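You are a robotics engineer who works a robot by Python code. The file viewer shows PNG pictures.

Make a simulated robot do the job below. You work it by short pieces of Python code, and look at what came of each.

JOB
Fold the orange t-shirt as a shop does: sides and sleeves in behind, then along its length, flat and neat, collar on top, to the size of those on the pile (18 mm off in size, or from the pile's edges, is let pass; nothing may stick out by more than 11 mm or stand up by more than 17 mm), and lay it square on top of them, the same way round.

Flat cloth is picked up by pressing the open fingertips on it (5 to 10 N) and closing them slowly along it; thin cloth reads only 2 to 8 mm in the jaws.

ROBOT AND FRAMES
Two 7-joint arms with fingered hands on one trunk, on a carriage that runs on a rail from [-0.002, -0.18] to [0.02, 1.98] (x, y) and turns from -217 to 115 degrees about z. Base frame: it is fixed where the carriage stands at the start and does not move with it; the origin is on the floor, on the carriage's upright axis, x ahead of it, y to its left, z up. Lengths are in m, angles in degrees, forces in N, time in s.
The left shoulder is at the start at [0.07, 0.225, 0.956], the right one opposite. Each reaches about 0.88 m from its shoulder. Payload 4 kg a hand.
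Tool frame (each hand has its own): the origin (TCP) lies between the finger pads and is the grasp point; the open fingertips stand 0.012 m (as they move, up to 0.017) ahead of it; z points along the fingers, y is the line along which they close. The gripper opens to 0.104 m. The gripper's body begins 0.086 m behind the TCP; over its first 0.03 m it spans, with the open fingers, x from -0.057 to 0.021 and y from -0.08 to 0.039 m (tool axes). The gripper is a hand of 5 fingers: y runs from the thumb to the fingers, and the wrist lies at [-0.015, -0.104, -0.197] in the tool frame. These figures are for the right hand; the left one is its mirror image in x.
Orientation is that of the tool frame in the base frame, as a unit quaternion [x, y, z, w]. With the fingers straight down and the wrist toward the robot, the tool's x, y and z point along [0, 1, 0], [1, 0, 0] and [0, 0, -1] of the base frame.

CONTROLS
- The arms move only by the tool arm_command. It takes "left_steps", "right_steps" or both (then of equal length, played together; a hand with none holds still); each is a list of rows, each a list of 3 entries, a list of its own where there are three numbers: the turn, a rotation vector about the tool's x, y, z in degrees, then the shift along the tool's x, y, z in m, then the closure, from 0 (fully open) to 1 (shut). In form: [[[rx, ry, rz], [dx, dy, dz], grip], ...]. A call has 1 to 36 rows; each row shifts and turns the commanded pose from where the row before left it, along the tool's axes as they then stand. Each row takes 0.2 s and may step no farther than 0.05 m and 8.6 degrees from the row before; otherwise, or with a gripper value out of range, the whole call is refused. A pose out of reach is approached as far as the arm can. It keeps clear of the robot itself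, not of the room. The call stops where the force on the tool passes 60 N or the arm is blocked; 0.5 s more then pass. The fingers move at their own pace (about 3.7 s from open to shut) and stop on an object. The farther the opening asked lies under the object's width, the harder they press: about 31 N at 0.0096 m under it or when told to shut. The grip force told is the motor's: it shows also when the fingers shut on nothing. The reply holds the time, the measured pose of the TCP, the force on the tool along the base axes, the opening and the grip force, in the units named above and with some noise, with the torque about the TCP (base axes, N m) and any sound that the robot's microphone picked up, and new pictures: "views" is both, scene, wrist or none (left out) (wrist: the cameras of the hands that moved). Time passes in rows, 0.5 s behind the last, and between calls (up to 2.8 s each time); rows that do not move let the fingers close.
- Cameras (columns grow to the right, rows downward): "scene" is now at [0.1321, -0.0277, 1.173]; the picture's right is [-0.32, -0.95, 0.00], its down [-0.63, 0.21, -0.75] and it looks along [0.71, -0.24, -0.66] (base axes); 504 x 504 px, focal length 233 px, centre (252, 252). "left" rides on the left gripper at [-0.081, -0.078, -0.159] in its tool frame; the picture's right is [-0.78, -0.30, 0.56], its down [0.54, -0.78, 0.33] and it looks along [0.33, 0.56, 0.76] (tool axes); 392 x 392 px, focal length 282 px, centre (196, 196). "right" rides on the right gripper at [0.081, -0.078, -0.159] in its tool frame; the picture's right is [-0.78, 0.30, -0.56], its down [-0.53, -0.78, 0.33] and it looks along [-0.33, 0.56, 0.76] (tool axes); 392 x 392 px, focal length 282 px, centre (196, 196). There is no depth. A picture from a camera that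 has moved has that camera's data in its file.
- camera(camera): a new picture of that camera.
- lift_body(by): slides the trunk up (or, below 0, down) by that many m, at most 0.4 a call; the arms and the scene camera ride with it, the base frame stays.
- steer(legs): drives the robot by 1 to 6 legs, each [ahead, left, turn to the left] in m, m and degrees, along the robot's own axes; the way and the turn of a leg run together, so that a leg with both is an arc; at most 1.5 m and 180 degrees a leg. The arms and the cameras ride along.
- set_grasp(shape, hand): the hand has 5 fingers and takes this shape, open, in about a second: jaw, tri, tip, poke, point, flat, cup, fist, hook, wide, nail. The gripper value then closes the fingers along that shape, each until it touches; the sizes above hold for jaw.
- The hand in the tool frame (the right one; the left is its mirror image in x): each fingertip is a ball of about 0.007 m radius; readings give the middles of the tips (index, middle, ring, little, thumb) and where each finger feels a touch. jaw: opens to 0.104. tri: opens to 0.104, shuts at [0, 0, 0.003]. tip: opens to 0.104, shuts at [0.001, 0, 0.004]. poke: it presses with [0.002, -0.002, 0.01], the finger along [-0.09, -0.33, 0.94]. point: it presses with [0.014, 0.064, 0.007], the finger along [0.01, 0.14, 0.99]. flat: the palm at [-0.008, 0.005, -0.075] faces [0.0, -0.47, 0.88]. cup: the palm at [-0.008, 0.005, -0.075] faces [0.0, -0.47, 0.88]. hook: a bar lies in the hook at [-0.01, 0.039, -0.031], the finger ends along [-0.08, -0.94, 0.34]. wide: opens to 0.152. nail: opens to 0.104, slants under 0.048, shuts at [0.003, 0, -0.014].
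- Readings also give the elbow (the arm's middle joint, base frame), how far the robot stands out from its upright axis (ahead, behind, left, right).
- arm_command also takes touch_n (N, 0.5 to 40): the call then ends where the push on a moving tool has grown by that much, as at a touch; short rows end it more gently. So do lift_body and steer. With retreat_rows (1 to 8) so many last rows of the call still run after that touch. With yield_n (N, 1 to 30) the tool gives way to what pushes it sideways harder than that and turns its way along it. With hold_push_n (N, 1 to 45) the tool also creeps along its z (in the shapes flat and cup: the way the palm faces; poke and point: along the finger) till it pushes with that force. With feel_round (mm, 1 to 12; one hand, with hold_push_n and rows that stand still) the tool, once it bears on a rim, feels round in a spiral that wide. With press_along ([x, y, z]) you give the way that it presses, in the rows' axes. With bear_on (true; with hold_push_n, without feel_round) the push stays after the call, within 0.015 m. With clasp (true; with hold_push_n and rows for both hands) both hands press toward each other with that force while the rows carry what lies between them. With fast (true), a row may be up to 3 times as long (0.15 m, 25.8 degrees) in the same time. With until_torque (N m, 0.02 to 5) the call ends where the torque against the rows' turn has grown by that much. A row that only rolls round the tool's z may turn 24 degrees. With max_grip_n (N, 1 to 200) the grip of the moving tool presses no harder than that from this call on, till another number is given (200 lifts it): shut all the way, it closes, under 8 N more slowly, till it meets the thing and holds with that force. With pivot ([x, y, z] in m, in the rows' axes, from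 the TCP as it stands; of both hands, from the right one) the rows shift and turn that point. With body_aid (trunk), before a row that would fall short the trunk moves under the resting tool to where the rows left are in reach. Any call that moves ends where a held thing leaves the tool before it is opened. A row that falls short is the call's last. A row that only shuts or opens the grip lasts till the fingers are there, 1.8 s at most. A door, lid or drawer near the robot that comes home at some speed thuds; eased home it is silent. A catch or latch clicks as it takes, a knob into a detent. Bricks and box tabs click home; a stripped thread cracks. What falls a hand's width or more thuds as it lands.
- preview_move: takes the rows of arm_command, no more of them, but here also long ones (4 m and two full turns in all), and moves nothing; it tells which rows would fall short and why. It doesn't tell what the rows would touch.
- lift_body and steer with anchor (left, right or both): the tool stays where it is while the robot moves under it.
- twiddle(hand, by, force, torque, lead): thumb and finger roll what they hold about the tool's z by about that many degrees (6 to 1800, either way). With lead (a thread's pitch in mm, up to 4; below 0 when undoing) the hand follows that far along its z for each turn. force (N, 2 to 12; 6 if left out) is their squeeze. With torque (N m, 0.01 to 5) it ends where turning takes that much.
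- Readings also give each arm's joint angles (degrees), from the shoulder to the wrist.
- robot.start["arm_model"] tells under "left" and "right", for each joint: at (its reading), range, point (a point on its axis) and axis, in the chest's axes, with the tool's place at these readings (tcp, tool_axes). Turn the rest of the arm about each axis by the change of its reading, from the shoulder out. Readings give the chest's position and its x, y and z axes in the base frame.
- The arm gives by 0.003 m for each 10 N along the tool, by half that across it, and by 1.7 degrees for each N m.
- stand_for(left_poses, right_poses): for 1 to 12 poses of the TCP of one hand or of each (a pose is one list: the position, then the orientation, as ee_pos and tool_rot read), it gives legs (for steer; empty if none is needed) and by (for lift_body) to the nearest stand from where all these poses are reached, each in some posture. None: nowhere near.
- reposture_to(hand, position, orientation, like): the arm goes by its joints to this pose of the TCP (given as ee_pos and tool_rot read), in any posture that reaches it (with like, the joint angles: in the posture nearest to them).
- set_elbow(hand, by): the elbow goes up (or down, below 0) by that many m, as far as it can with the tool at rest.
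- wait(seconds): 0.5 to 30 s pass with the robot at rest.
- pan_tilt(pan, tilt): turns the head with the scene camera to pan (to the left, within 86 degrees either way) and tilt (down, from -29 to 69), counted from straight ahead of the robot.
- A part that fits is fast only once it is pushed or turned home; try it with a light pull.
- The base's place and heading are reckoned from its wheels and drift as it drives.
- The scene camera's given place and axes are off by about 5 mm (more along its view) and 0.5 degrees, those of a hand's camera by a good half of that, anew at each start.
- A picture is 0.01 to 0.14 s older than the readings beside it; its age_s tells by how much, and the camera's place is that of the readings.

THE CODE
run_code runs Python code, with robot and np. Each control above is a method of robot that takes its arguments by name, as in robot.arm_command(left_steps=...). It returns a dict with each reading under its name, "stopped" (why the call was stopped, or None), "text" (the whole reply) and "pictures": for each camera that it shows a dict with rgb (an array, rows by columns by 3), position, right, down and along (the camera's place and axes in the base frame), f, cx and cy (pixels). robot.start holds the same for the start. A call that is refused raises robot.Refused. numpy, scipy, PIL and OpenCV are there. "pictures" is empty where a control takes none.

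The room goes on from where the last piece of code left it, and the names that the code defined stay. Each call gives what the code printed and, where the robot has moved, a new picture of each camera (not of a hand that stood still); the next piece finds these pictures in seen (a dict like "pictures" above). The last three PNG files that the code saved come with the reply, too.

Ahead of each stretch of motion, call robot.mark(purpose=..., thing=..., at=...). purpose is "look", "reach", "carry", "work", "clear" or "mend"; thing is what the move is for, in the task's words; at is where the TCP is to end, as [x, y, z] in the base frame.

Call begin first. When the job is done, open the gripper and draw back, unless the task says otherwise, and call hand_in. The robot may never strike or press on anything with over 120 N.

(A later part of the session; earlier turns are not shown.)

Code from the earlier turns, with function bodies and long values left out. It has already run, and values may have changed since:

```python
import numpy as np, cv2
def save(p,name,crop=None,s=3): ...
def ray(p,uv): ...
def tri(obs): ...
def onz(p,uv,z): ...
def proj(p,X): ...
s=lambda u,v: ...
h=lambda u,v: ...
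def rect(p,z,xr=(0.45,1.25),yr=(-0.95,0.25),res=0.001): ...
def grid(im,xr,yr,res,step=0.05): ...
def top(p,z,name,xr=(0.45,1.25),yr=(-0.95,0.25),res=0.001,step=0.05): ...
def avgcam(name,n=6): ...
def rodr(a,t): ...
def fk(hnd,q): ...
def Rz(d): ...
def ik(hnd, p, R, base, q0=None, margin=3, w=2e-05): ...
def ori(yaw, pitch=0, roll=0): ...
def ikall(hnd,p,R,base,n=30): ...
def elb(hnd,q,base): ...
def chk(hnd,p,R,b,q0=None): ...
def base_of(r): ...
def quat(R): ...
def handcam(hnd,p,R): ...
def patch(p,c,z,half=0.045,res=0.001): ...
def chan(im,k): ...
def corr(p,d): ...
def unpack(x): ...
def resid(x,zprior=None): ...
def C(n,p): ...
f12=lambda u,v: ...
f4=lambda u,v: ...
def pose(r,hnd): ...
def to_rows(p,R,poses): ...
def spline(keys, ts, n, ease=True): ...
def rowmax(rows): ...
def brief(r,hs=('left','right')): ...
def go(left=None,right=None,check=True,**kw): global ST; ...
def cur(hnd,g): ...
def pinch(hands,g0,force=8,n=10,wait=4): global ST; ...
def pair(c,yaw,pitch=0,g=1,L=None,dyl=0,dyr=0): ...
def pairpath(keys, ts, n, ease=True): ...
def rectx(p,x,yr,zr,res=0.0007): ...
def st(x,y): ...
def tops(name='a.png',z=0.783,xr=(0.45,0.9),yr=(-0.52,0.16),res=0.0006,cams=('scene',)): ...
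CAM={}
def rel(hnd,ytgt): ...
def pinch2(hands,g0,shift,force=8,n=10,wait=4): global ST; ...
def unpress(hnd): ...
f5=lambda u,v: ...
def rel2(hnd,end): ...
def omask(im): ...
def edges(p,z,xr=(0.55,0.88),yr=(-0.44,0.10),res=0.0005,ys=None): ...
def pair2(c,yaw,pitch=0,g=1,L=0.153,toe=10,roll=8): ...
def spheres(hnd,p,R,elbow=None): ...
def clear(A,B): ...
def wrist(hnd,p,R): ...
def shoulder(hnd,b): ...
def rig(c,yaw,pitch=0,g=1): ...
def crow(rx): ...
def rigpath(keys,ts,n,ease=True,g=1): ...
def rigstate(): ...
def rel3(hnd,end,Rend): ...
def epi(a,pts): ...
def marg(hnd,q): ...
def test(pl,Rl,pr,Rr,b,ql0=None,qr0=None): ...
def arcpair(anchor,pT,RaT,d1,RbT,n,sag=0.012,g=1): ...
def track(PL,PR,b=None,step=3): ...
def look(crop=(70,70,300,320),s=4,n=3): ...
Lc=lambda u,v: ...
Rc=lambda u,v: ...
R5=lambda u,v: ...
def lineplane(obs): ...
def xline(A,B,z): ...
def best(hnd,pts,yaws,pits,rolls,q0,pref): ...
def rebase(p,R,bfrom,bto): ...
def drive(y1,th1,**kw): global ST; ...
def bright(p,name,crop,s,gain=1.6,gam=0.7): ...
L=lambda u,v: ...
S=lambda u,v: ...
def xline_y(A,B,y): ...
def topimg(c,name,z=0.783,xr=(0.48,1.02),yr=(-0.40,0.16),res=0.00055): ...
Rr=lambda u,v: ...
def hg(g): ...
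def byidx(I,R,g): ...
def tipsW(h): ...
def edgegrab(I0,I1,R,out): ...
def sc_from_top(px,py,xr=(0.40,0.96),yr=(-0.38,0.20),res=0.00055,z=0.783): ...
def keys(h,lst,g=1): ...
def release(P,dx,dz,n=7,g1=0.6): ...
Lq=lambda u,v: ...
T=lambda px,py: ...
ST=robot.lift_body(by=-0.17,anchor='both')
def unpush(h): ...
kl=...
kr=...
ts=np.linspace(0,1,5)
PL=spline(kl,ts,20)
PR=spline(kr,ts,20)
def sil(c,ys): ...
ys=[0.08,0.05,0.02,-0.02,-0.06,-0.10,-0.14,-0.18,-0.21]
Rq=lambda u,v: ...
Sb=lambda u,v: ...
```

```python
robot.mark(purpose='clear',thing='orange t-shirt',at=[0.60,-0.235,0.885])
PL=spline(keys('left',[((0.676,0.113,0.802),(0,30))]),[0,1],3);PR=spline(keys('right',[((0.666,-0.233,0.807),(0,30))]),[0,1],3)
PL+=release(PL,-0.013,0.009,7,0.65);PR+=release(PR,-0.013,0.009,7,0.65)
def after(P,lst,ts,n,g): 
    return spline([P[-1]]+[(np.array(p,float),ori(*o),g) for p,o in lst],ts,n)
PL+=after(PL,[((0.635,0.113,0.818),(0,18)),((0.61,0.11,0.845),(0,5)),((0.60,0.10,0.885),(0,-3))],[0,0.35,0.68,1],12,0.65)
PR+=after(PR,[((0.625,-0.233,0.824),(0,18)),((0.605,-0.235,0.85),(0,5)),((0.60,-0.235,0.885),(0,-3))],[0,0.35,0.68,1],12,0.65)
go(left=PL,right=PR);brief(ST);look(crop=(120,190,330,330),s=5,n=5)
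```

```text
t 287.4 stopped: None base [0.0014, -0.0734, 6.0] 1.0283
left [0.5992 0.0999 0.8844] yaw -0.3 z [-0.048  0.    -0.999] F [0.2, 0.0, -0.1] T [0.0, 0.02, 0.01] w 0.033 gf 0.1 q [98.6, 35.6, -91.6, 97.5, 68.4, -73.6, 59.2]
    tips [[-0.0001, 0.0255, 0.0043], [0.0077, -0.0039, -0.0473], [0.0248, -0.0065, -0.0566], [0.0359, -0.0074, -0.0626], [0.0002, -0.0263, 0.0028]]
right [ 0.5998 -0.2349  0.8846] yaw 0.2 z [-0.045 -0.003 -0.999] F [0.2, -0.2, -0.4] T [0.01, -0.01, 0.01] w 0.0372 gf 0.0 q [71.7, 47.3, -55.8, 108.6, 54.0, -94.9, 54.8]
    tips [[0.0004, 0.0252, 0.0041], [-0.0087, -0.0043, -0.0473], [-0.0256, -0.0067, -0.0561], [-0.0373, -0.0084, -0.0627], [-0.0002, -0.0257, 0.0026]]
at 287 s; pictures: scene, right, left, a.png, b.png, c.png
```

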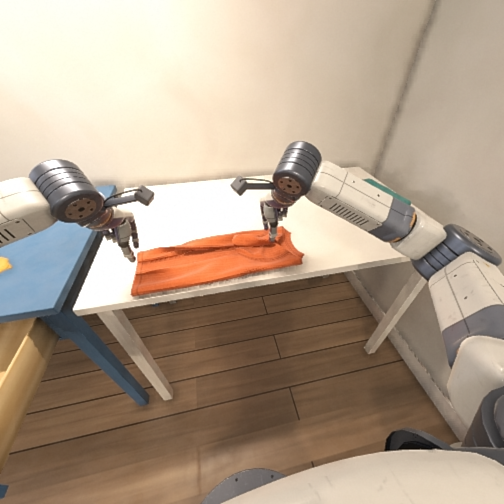

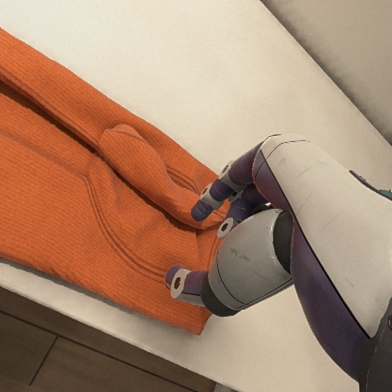

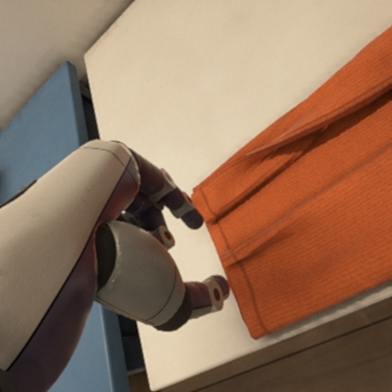

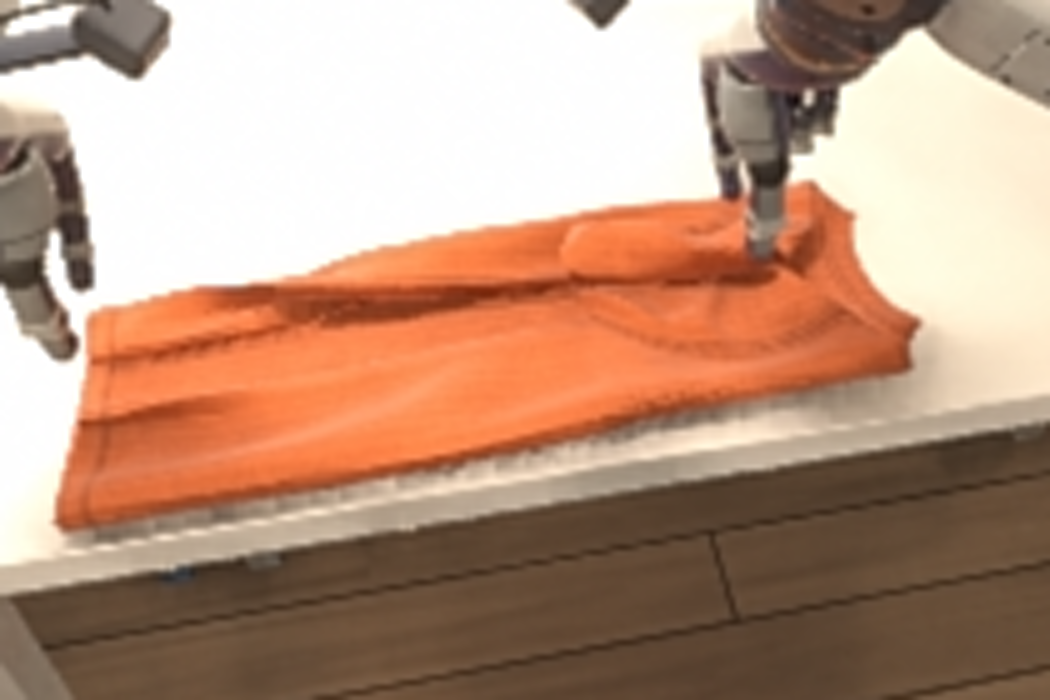

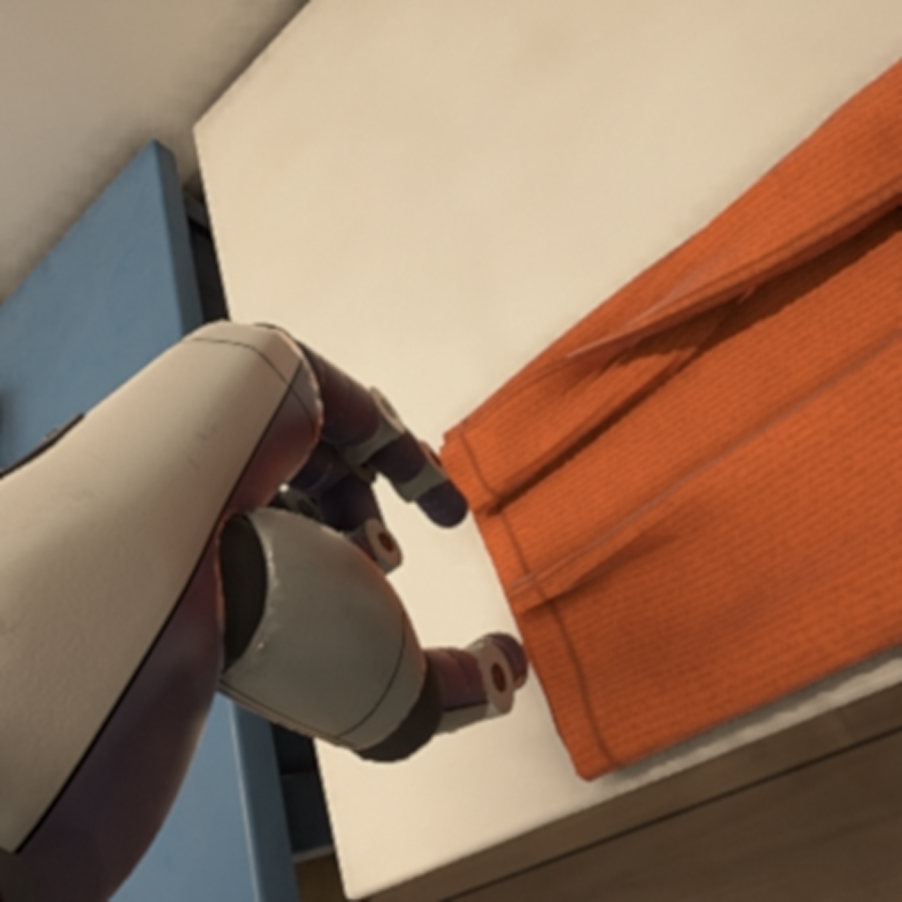

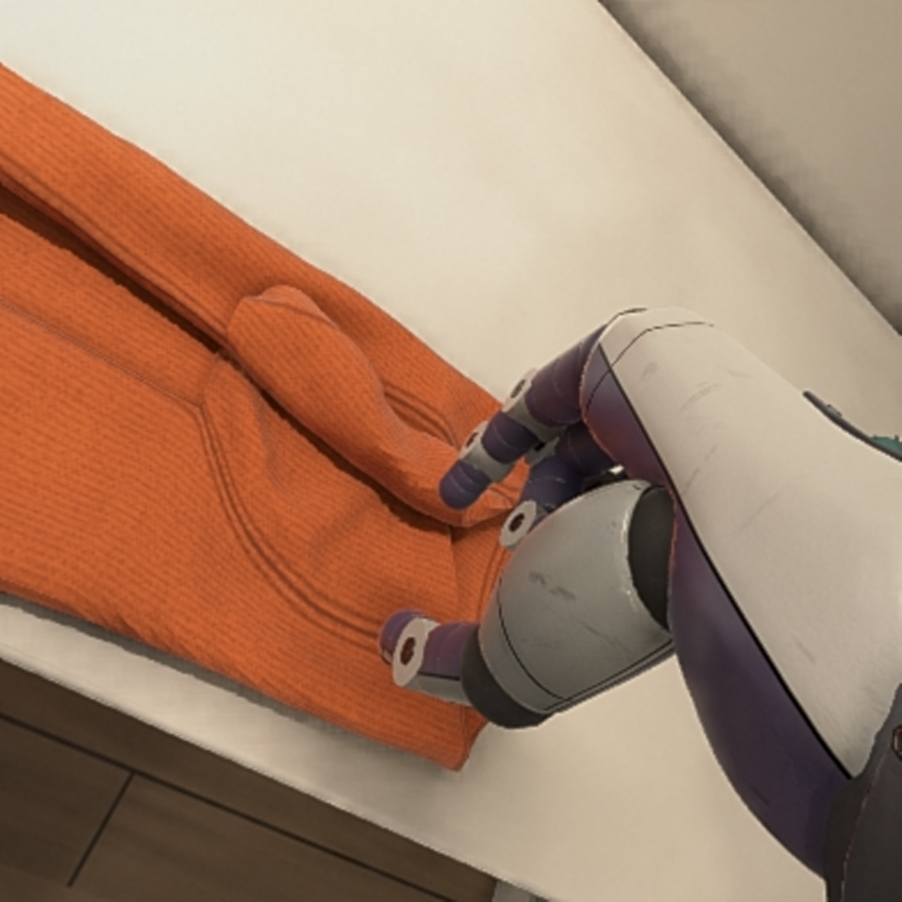

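```python
for c in ['scene','left','right']: CAM[c]=C(c,avgcam(c,8))
topimg('left','a.png',z=0.79,xr=(0.51,0.79),yr=(-0.12,0.16),res=0.00028)
topimg('right','b.png',z=0.795,xr=(0.51,0.79),yr=(-0.36,-0.04),res=0.0003)
topimg('scene','c.png',z=0.79,xr=(0.50,0.80),yr=(-0.37,0.17),res=0.0005)
for c in ['scene','left','right']:
    print(c,CAM[c]['position'].round(3))
    for y,v in sil(c,ys).items(): print('  ',y,[float(a) for a in v])
```

```text
scene [ 0.129 -0.085  1.252]
   0.08 [0.7205, 0.7015, 0.6805]
   0.05 [0.717, 0.699, 0.681]
   0.02 [0.7165, 0.697, 0.678]
   -0.02 [0.7275, 0.708, 0.6885]
   -0.06 [0.735, 0.7155, 0.696]
   -0.1 [0.7395, 0.7195, 0.7]
   -0.14 [0.7405, 0.7205, 0.701]
   -0.18 [0.743, 0.7235, 0.7045]
   -0.21 [0.742, 0.722, 0.7025]
left [0.531 0.022 1.043]
   0.08 [0.717, 0.706, 0.695]
   0.05 [0.72, 0.709, 0.698]
   0.02 [0.722, 0.711, 0.7]
   -0.02 [0.7225, 0.7115, 0.7005]
   -0.06 [0.7275, 0.7165, 0.7055]
   -0.1 [0.7325, 0.721]
right [ 0.525 -0.153  1.047]
   -0.02 [0.7245]
   -0.06 [0.729, 0.717, 0.7045]
   -0.1 [0.733, 0.721, 0.709]
   -0.14 [0.735, 0.723, 0.711]
   -0.18 [0.74, 0.728, 0.716]
   -0.21 [0.741, 0.7285, 0.716]
at 287 s; pictures: a.png, b.png, c.png
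```

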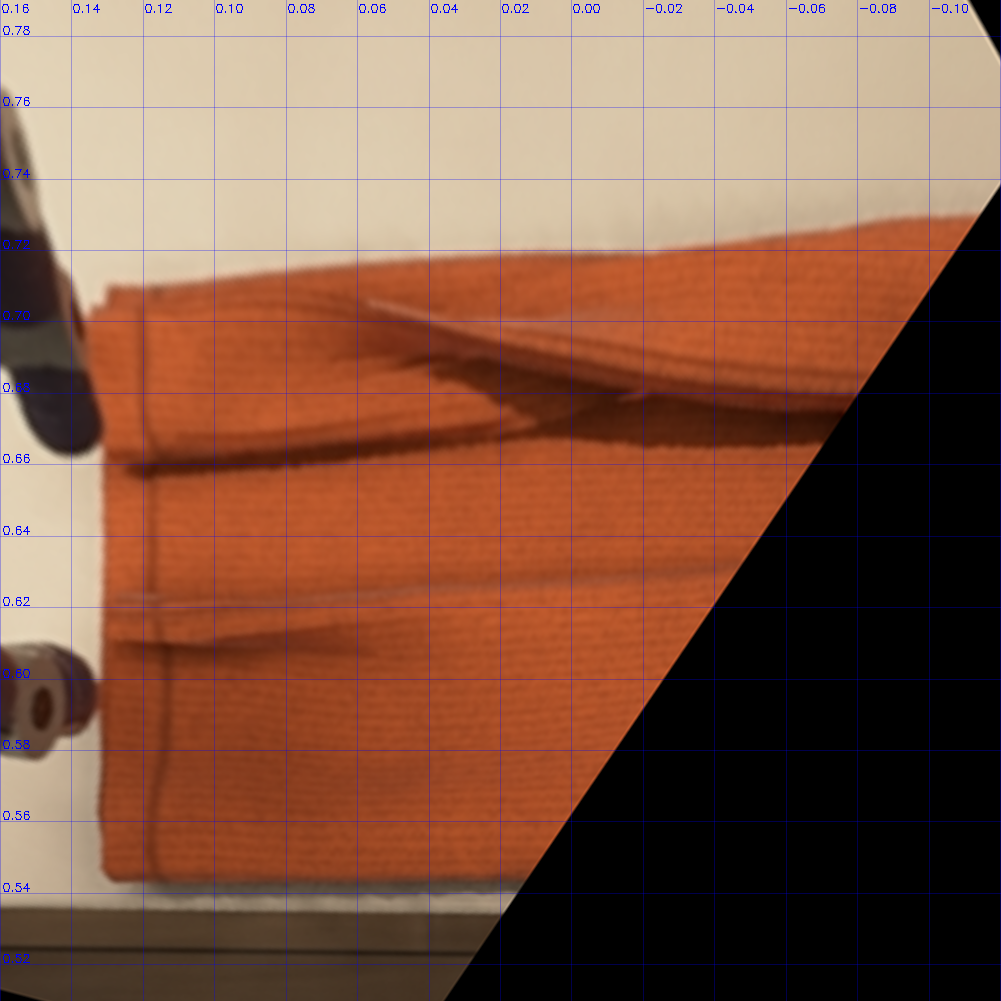

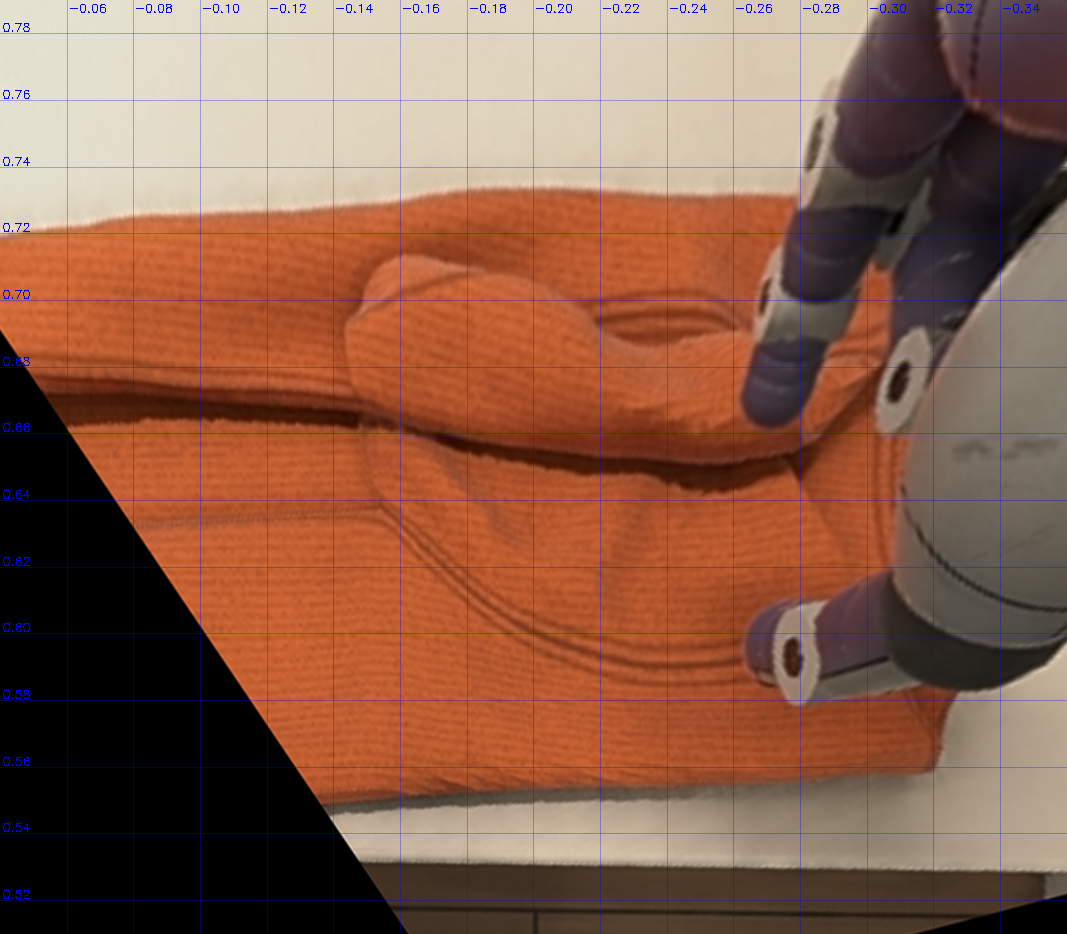

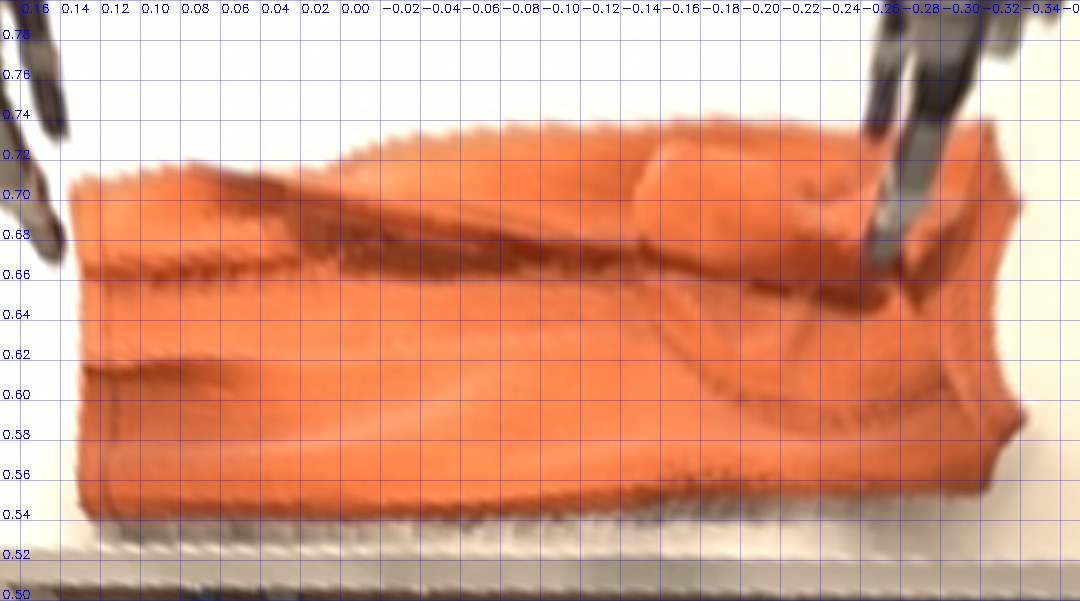

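```python
Rw=ori(0,-18);g=0.5
path=[(0.724,-0.205,0.8045),(0.69,-0.205,0.803),(0.655,-0.206,0.7995),(0.625,-0.207,0.7985),(0.603,-0.208,0.801)]
P=spline([cur('right',0.65),byidx((0.715,-0.208,0.84),ori(0,-14),0.52),byidx(path[0],Rw,g)],[0,0.62,1],10)
P+=spline([byidx(p,Rw,g) for p in path],np.linspace(0,1,5),14)
P+=spline([P[-1],byidx((0.60,-0.21,0.83),Rw,g),(np.array([0.60,-0.235,0.885]),ori(0,-5),g)],[0,0.4,1],8)
track([cur('left',0.65)]*len(P),P,step=8)
robot.mark(purpose='work',thing='orange t-shirt, far sleeve',at=P[23][0].tolist())
go(right=P);brief(ST,('right',));look(crop=(120,190,330,330),s=5,n=5)
```

```text
7 [ 99.  36. -92.  98.  68. -74.  59.] 0.0 [ 76.  30. -60.  72.  57. -92.  39.] 0.0 0.136 0.831
15 [ 99.  36. -92.  98.  68. -74.  59.] 0.0 [ 71.  35. -59.  86.  58. -95.  47.] 0.0 0.11 0.813
23 [ 99.  36. -92.  98.  68. -74.  59.] 0.0 [ 67.  42. -58. 102.  60. -99.  56.] 0.0 0.091 0.813
31 [ 99.  36. -92.  98.  68. -74.  59.] 0.0 [ 72.  46. -55. 107.  56. -97.  54.] 0.0 0.106 0.875
t 294.3 stopped: None base [0.0015, -0.0734, 6.0] 1.0286
right [ 0.6001 -0.235   0.8845] yaw -0.1 z [-0.085  0.    -0.996] F [0.2, 0.1, -0.3] T [-0.02, 0.0, 0.0] w 0.0513 gf 0.1 q [71.8, 46.3, -55.1, 106.6, 55.5, -96.3, 53.9]
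    tips [[-0.0009, 0.0323, 0.004], [-0.0087, -0.0043, -0.0473], [-0.0256, -0.0067, -0.0561], [-0.0373, -0.0084, -0.0627], [0.0001, -0.0341, 0.0034]]
at 294 s; pictures: scene, right, a.png, b.png, c.png
```

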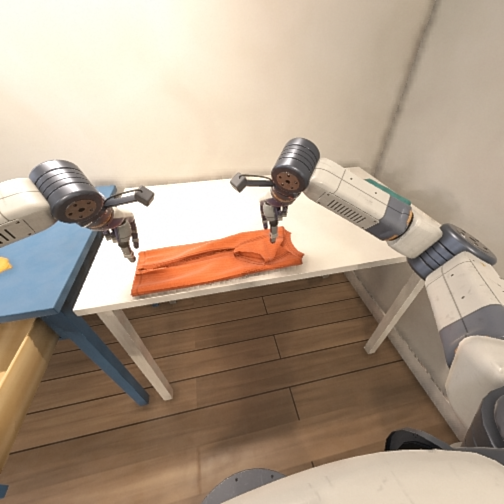

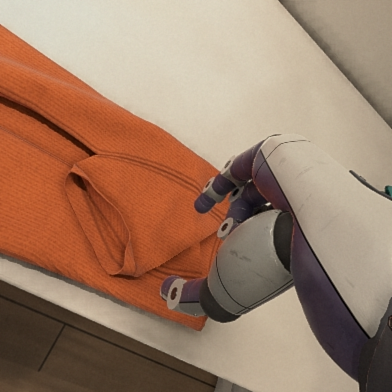

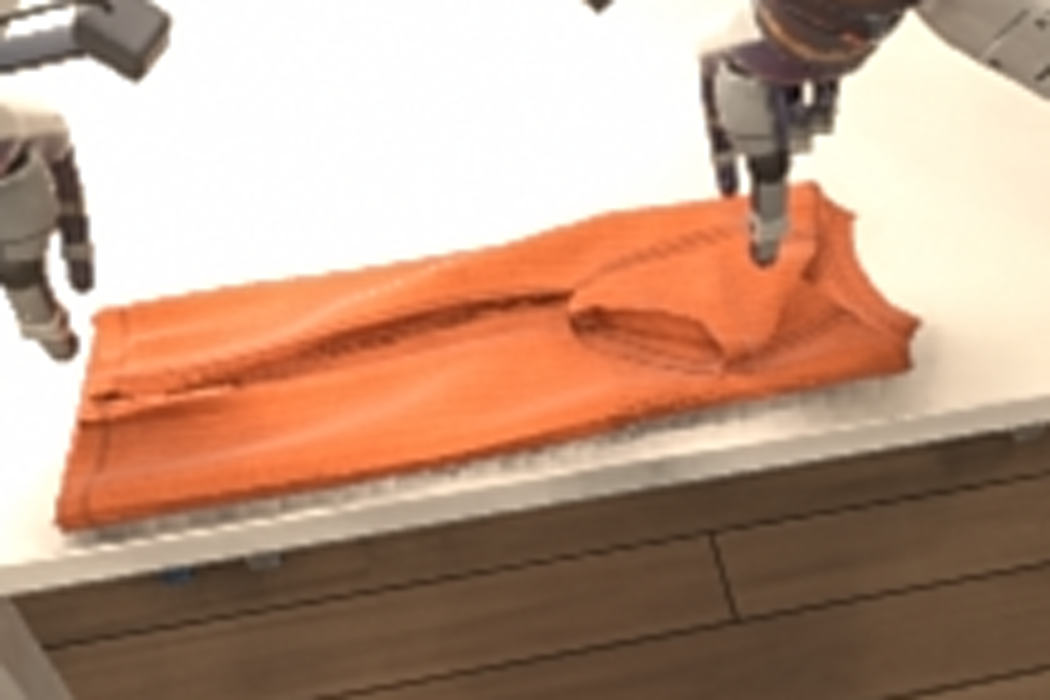

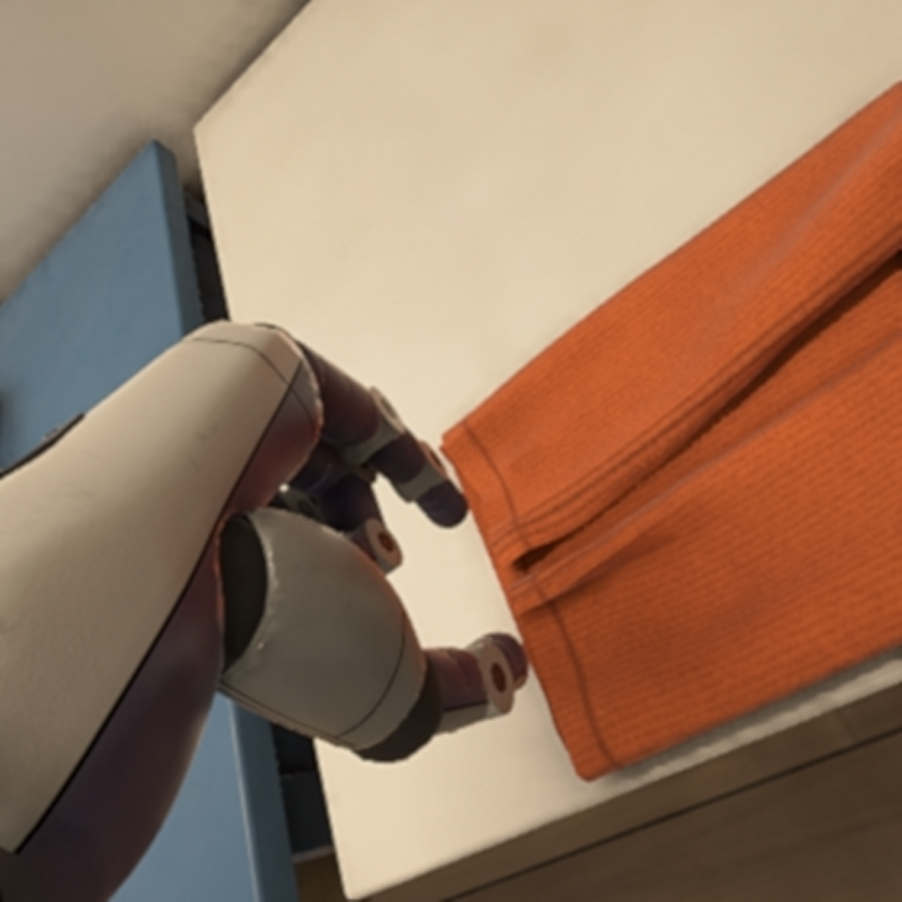

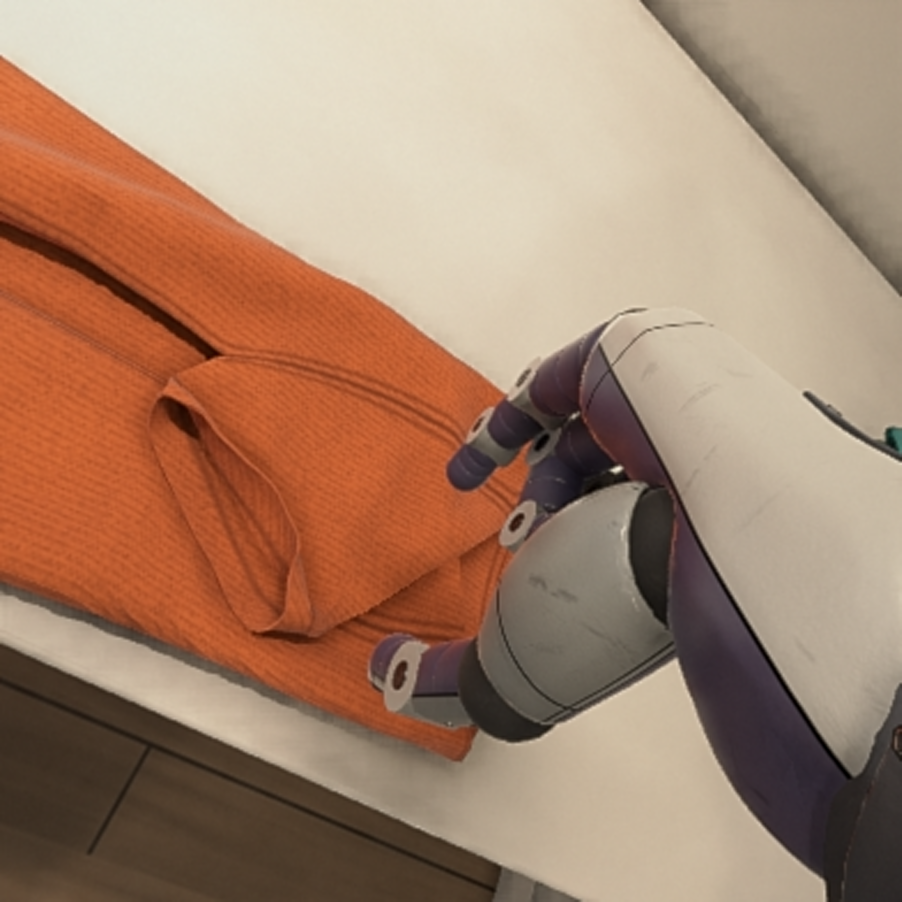

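```python
for c in ['scene','left','right']: CAM[c]=C(c,avgcam(c,8))
topimg('scene','c.png',z=0.788,xr=(0.50,0.80),yr=(-0.37,0.17),res=0.0005)
topimg('right','b.png',z=0.79,xr=(0.51,0.79),yr=(-0.36,-0.04),res=0.0003)
ys=[0.11,0.08,0.05,0.02,-0.02,-0.06,-0.10,-0.14,-0.18,-0.21,-0.25,-0.29]
for c in ['scene','left','right']:
    e=edges(CAM[c],0.788,xr=(0.5,0.95),yr=(-0.36,0.16),ys=ys);print(c,{k:(float(v[0]),float(v[1]),round(float(v[1]-v[0]),3)) for k,v in e.items()})
```

```text
scene {0.11: (0.542, 0.711, 0.169), 0.08: (0.543, 0.712, 0.169), 0.05: (0.5425, 0.7125, 0.17), 0.02: (0.542, 0.711, 0.169), -0.02: (0.5425, 0.7105, 0.168), -0.06: (0.542, 0.7125, 0.17), -0.1: (0.5445, 0.715, 0.17), -0.14: (0.547, 0.724, 0.177), -0.18: (0.5515, 0.734, 0.182), -0.21: (0.553, 0.7345, 0.181), -0.25: (0.5535, 0.734, 0.18), -0.29: (0.5555, 0.6845, 0.129)}
left {0.11: (0.543, 0.712, 0.169), 0.08: (0.5435, 0.7155, 0.172), 0.05: (0.5435, 0.718, 0.174), 0.02: (0.5435, 0.7195, 0.176), -0.02: (0.5915, 0.7195, 0.128), -0.06: (0.6495, 0.7205, 0.071), -0.1: (0.7095, 0.7225, 0.013)}
right {-0.06: (0.6575, 0.7205, 0.063), -0.1: (0.5985, 0.7225, 0.124), -0.14: (0.55, 0.724, 0.174), -0.18: (0.553, 0.732, 0.179), -0.21: (0.5545, 0.735, 0.18), -0.25: (0.5555, 0.735, 0.179), -0.29: (0.5575, 0.691, 0.133)}
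at 294 s; pictures: c.png, b.png
```

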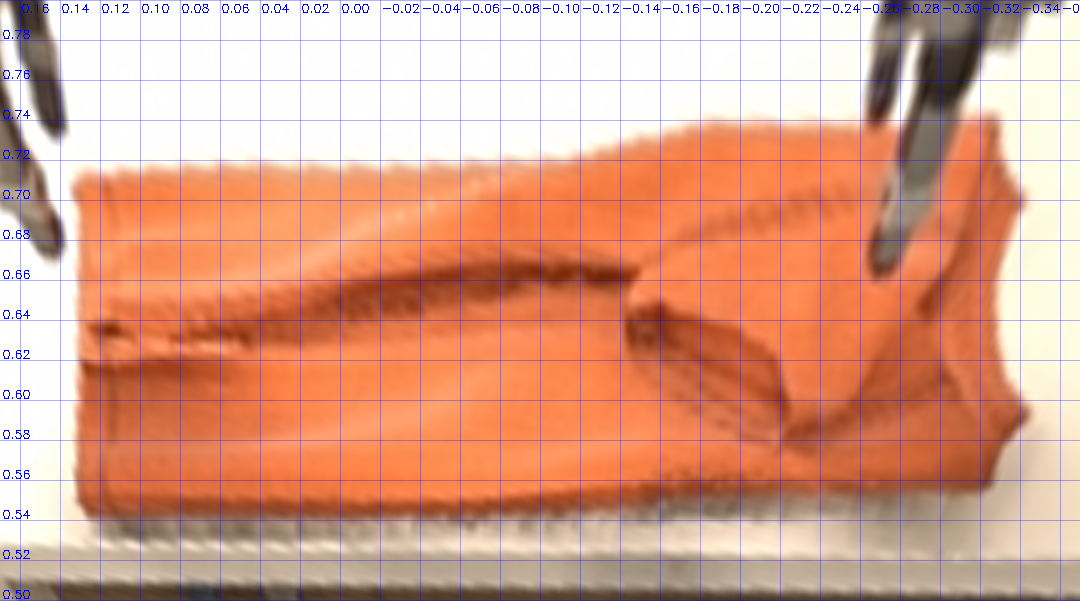

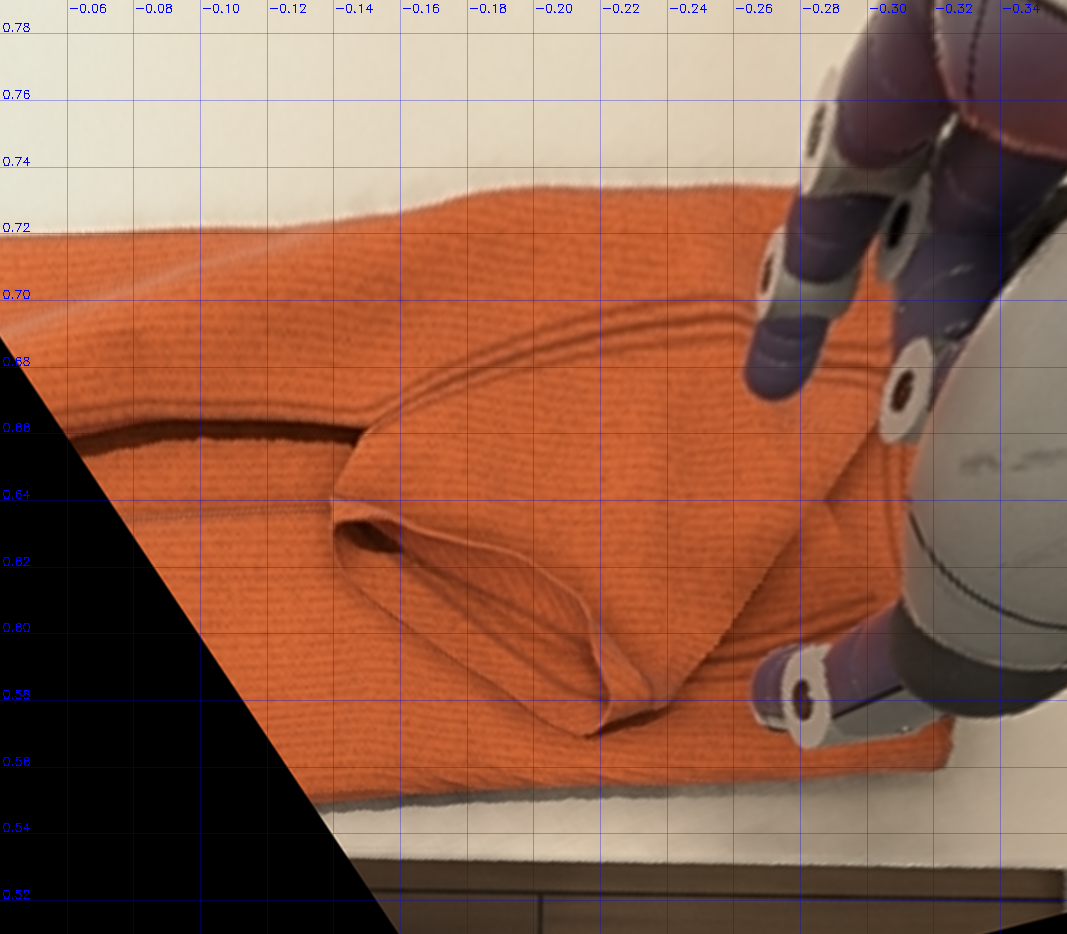

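```python
RL=ori(0,0,13);RR=ori(0,0,-13)
PL=spline([cur('left',0.65),(np.array([0.638,-0.05,0.84]),RL,0.3),(np.array([0.644,-0.062,0.799]),RL,0.3)],[0,0.7,1],13)
PR=spline([cur('right',0.5),(np.array([0.64,-0.275,0.84]),RR,0.3),(np.array([0.645,-0.272,0.799]),RR,0.3)],[0,0.6,1],13)
track(PL,PR,step=3)
robot.mark(purpose='work',thing='orange t-shirt, flaps',at=[0.645,-0.272,0.795])
go(left=PL,right=PR)
Z=[[0,0,0],[0,0,0]]
rows=[Z+[0.3]]*5+[Z+[float(g)] for g in np.linspace(0.3,0.08,6)[1:]]+[Z+[0.08]]*2
ST=robot.arm_command(left_steps=rows,right_steps=rows,hold_push_n=3,views='both');brief(ST);print(tipsW('left'),tipsW('right'))
look(crop=(120,190,330,330),s=5,n=5)
topimg('scene','a.png',z=0.788,xr=(0.50,0.80),yr=(-0.37,0.17),res=0.0005)
```

```text
2 [ 97.  29. -91.  94.  67. -72.  64.] 0.0 [ 68.  50. -53. 105.  56. -89.  52.] 0.0 0.089 0.864
5 [ 94.  21. -91.  89.  64. -68.  70.] 0.0 [ 63.  54. -51. 103.  57. -79.  50.] 0.0 0.078 0.842
8 [ 90.  18. -91.  86.  60. -63.  73.] 0.0 [ 59.  55. -50. 102.  57. -72.  50.] 0.0 0.073 0.817
11 [ 87.  16. -92.  83.  58. -61.  75.] 0.0 [ 57.  54. -51. 101.  55. -69.  50.] 0.0 0.061 0.793
12 [ 87.  16. -92.  83.  57. -60.  75.] 0.0 [ 56.  54. -51. 101.  55. -68.  50.] 0.0 0.059 0.788
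t 301.6 stopped: None base [0.0015, -0.0734, 6.0] 1.0288
left [ 0.6447 -0.0631  0.7934] yaw 0.2 z [-0.001 -0.226 -0.974] F [0.1, -0.4, 2.3] T [0.05, 0.0, 0.05] w 0.0957 gf 0.1 q [86.4, 15.6, -92.8, 82.2, 56.6, -59.6, 74.8]
    tips [[-0.0008, 0.0551, 0.004], [0.0084, -0.0041, -0.0478], [0.0248, -0.0076, -0.0567], [0.0355, -0.008, -0.0618], [-0.0007, -0.0572, 0.0037]]
right [ 0.644  -0.2711  0.7955] yaw -0.0 z [-0.005  0.228 -0.974] F [0.1, -0.2, 0.2] T [0.01, 0.01, 0.02] w 0.0918 gf 0.1 q [56.2, 54.2, -51.8, 100.7, 54.8, -68.0, 50.2]
    tips [[0.0002, 0.0541, 0.0039], [-0.0091, -0.004, -0.0476], [-0.0247, -0.0063, -0.0549], [-0.0357, -0.0075, -0.062], [0.0, -0.0552, 0.0034]]
    left_mean force [0.09, -0.18, 1.02]
    right_mean force [0.14, -0.25, 1.85]
(array([ 0.6998, -0.0646,  0.7896]), array([ 0.5875, -0.0649,  0.7901])) (array([ 0.6981, -0.2701,  0.7914]), array([ 0.5888, -0.2703,  0.7925]))
at 302 s; pictures: scene, right, left, b.png, c.png, a.png
```

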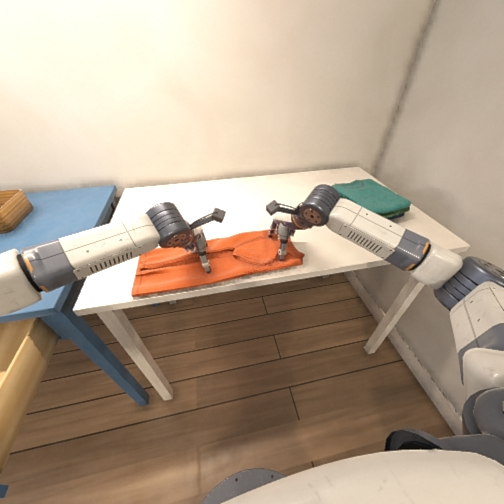

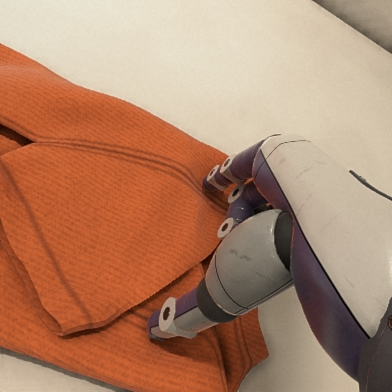

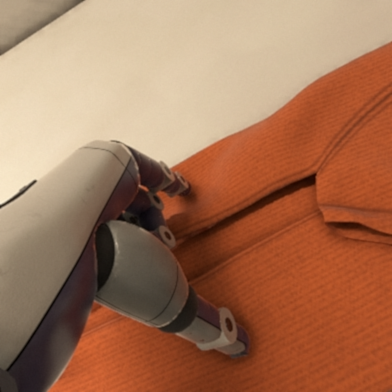

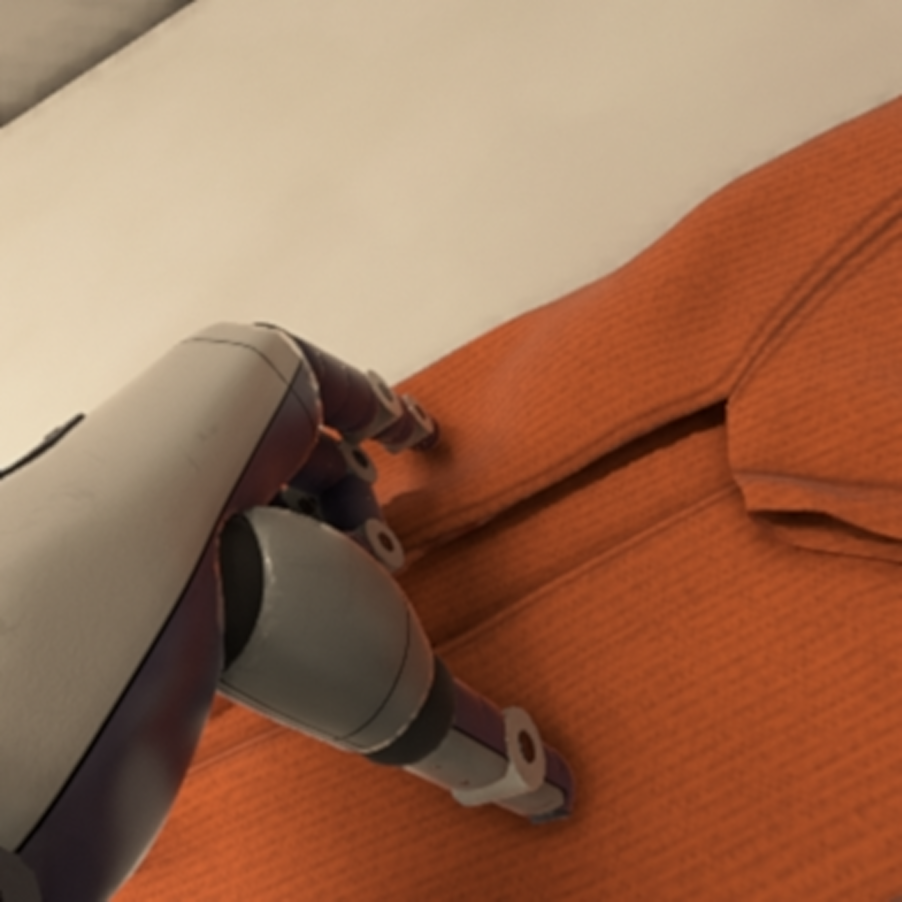

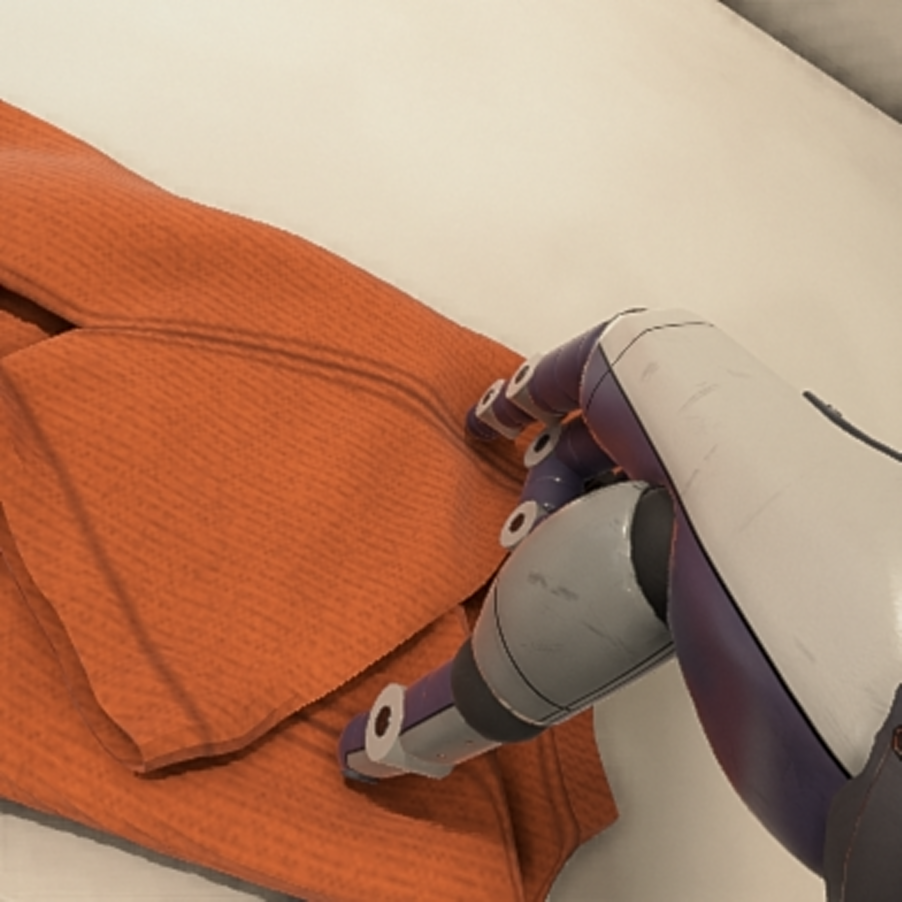

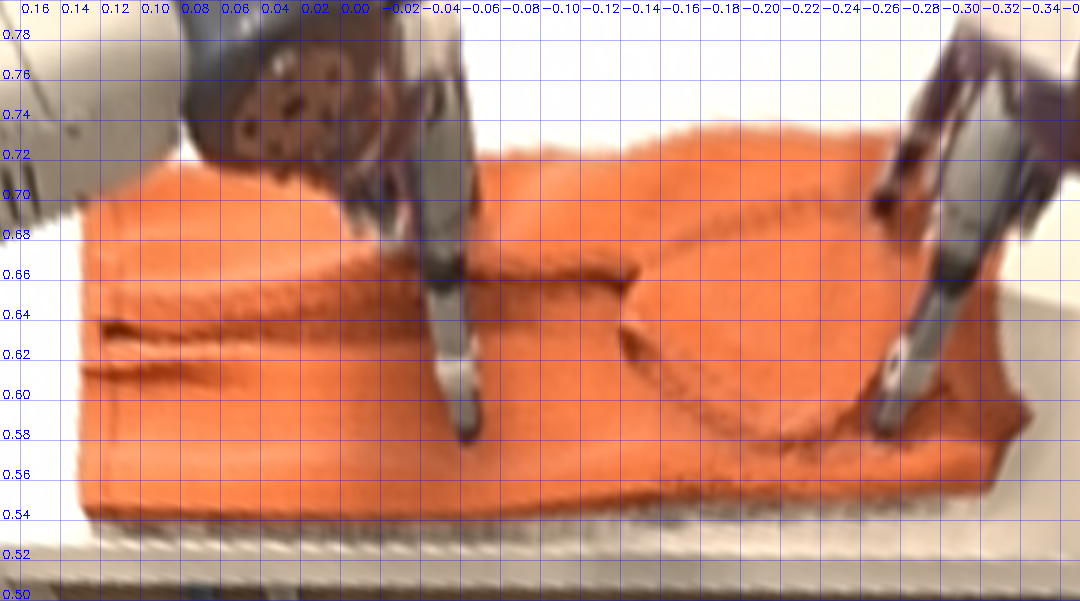

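```python
for c in ['scene','left','right']: CAM[c]=C(c,avgcam(c,10))
ys=[0.05,0.02,-0.02,-0.06,-0.08,-0.10,-0.12,-0.14,-0.16,-0.18,-0.21,-0.25,-0.29]
for c in ['scene','left','right']:
    e=edges(CAM[c],0.787,xr=(0.5,0.95),yr=(-0.36,0.16),ys=ys);print(c,{k:(float(v[0]),float(v[1]),round(float(v[1]-v[0]),3)) for k,v in e.items()})
topimg('right','b.png',z=0.787,xr=(0.52,0.78),yr=(-0.37,-0.08),res=0.0003)
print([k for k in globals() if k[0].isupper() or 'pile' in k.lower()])
```

```text
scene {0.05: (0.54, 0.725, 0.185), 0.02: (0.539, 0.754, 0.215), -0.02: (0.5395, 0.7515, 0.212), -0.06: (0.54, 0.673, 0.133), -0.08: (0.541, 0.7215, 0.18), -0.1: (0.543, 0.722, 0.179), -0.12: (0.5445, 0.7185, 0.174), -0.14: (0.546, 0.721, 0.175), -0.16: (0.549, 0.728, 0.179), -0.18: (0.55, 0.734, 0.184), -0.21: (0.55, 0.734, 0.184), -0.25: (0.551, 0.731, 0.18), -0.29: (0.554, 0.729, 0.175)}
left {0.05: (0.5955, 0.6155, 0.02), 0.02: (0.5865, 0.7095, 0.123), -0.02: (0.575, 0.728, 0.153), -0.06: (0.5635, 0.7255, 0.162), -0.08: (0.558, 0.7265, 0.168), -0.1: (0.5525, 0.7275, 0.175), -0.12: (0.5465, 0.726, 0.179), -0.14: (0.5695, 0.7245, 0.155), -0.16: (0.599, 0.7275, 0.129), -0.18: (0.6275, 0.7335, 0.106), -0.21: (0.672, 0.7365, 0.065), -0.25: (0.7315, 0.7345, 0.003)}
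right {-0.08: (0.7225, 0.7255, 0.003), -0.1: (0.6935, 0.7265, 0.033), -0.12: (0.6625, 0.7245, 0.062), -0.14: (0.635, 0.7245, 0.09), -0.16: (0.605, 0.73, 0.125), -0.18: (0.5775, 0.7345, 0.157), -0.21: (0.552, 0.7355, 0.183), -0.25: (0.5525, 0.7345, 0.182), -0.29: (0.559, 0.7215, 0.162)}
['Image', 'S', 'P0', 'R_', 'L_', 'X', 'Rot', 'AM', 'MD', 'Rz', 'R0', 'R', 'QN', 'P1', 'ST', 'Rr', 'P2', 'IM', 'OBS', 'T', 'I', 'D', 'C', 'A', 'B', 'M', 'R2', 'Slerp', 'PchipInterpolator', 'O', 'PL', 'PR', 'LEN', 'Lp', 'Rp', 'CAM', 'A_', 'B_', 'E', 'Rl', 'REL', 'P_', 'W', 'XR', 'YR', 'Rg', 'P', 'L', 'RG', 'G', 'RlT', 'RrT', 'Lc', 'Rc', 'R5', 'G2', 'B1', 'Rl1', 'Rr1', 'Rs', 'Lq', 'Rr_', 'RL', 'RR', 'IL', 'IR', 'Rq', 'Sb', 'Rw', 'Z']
at 302 s; pictures: b.png
```

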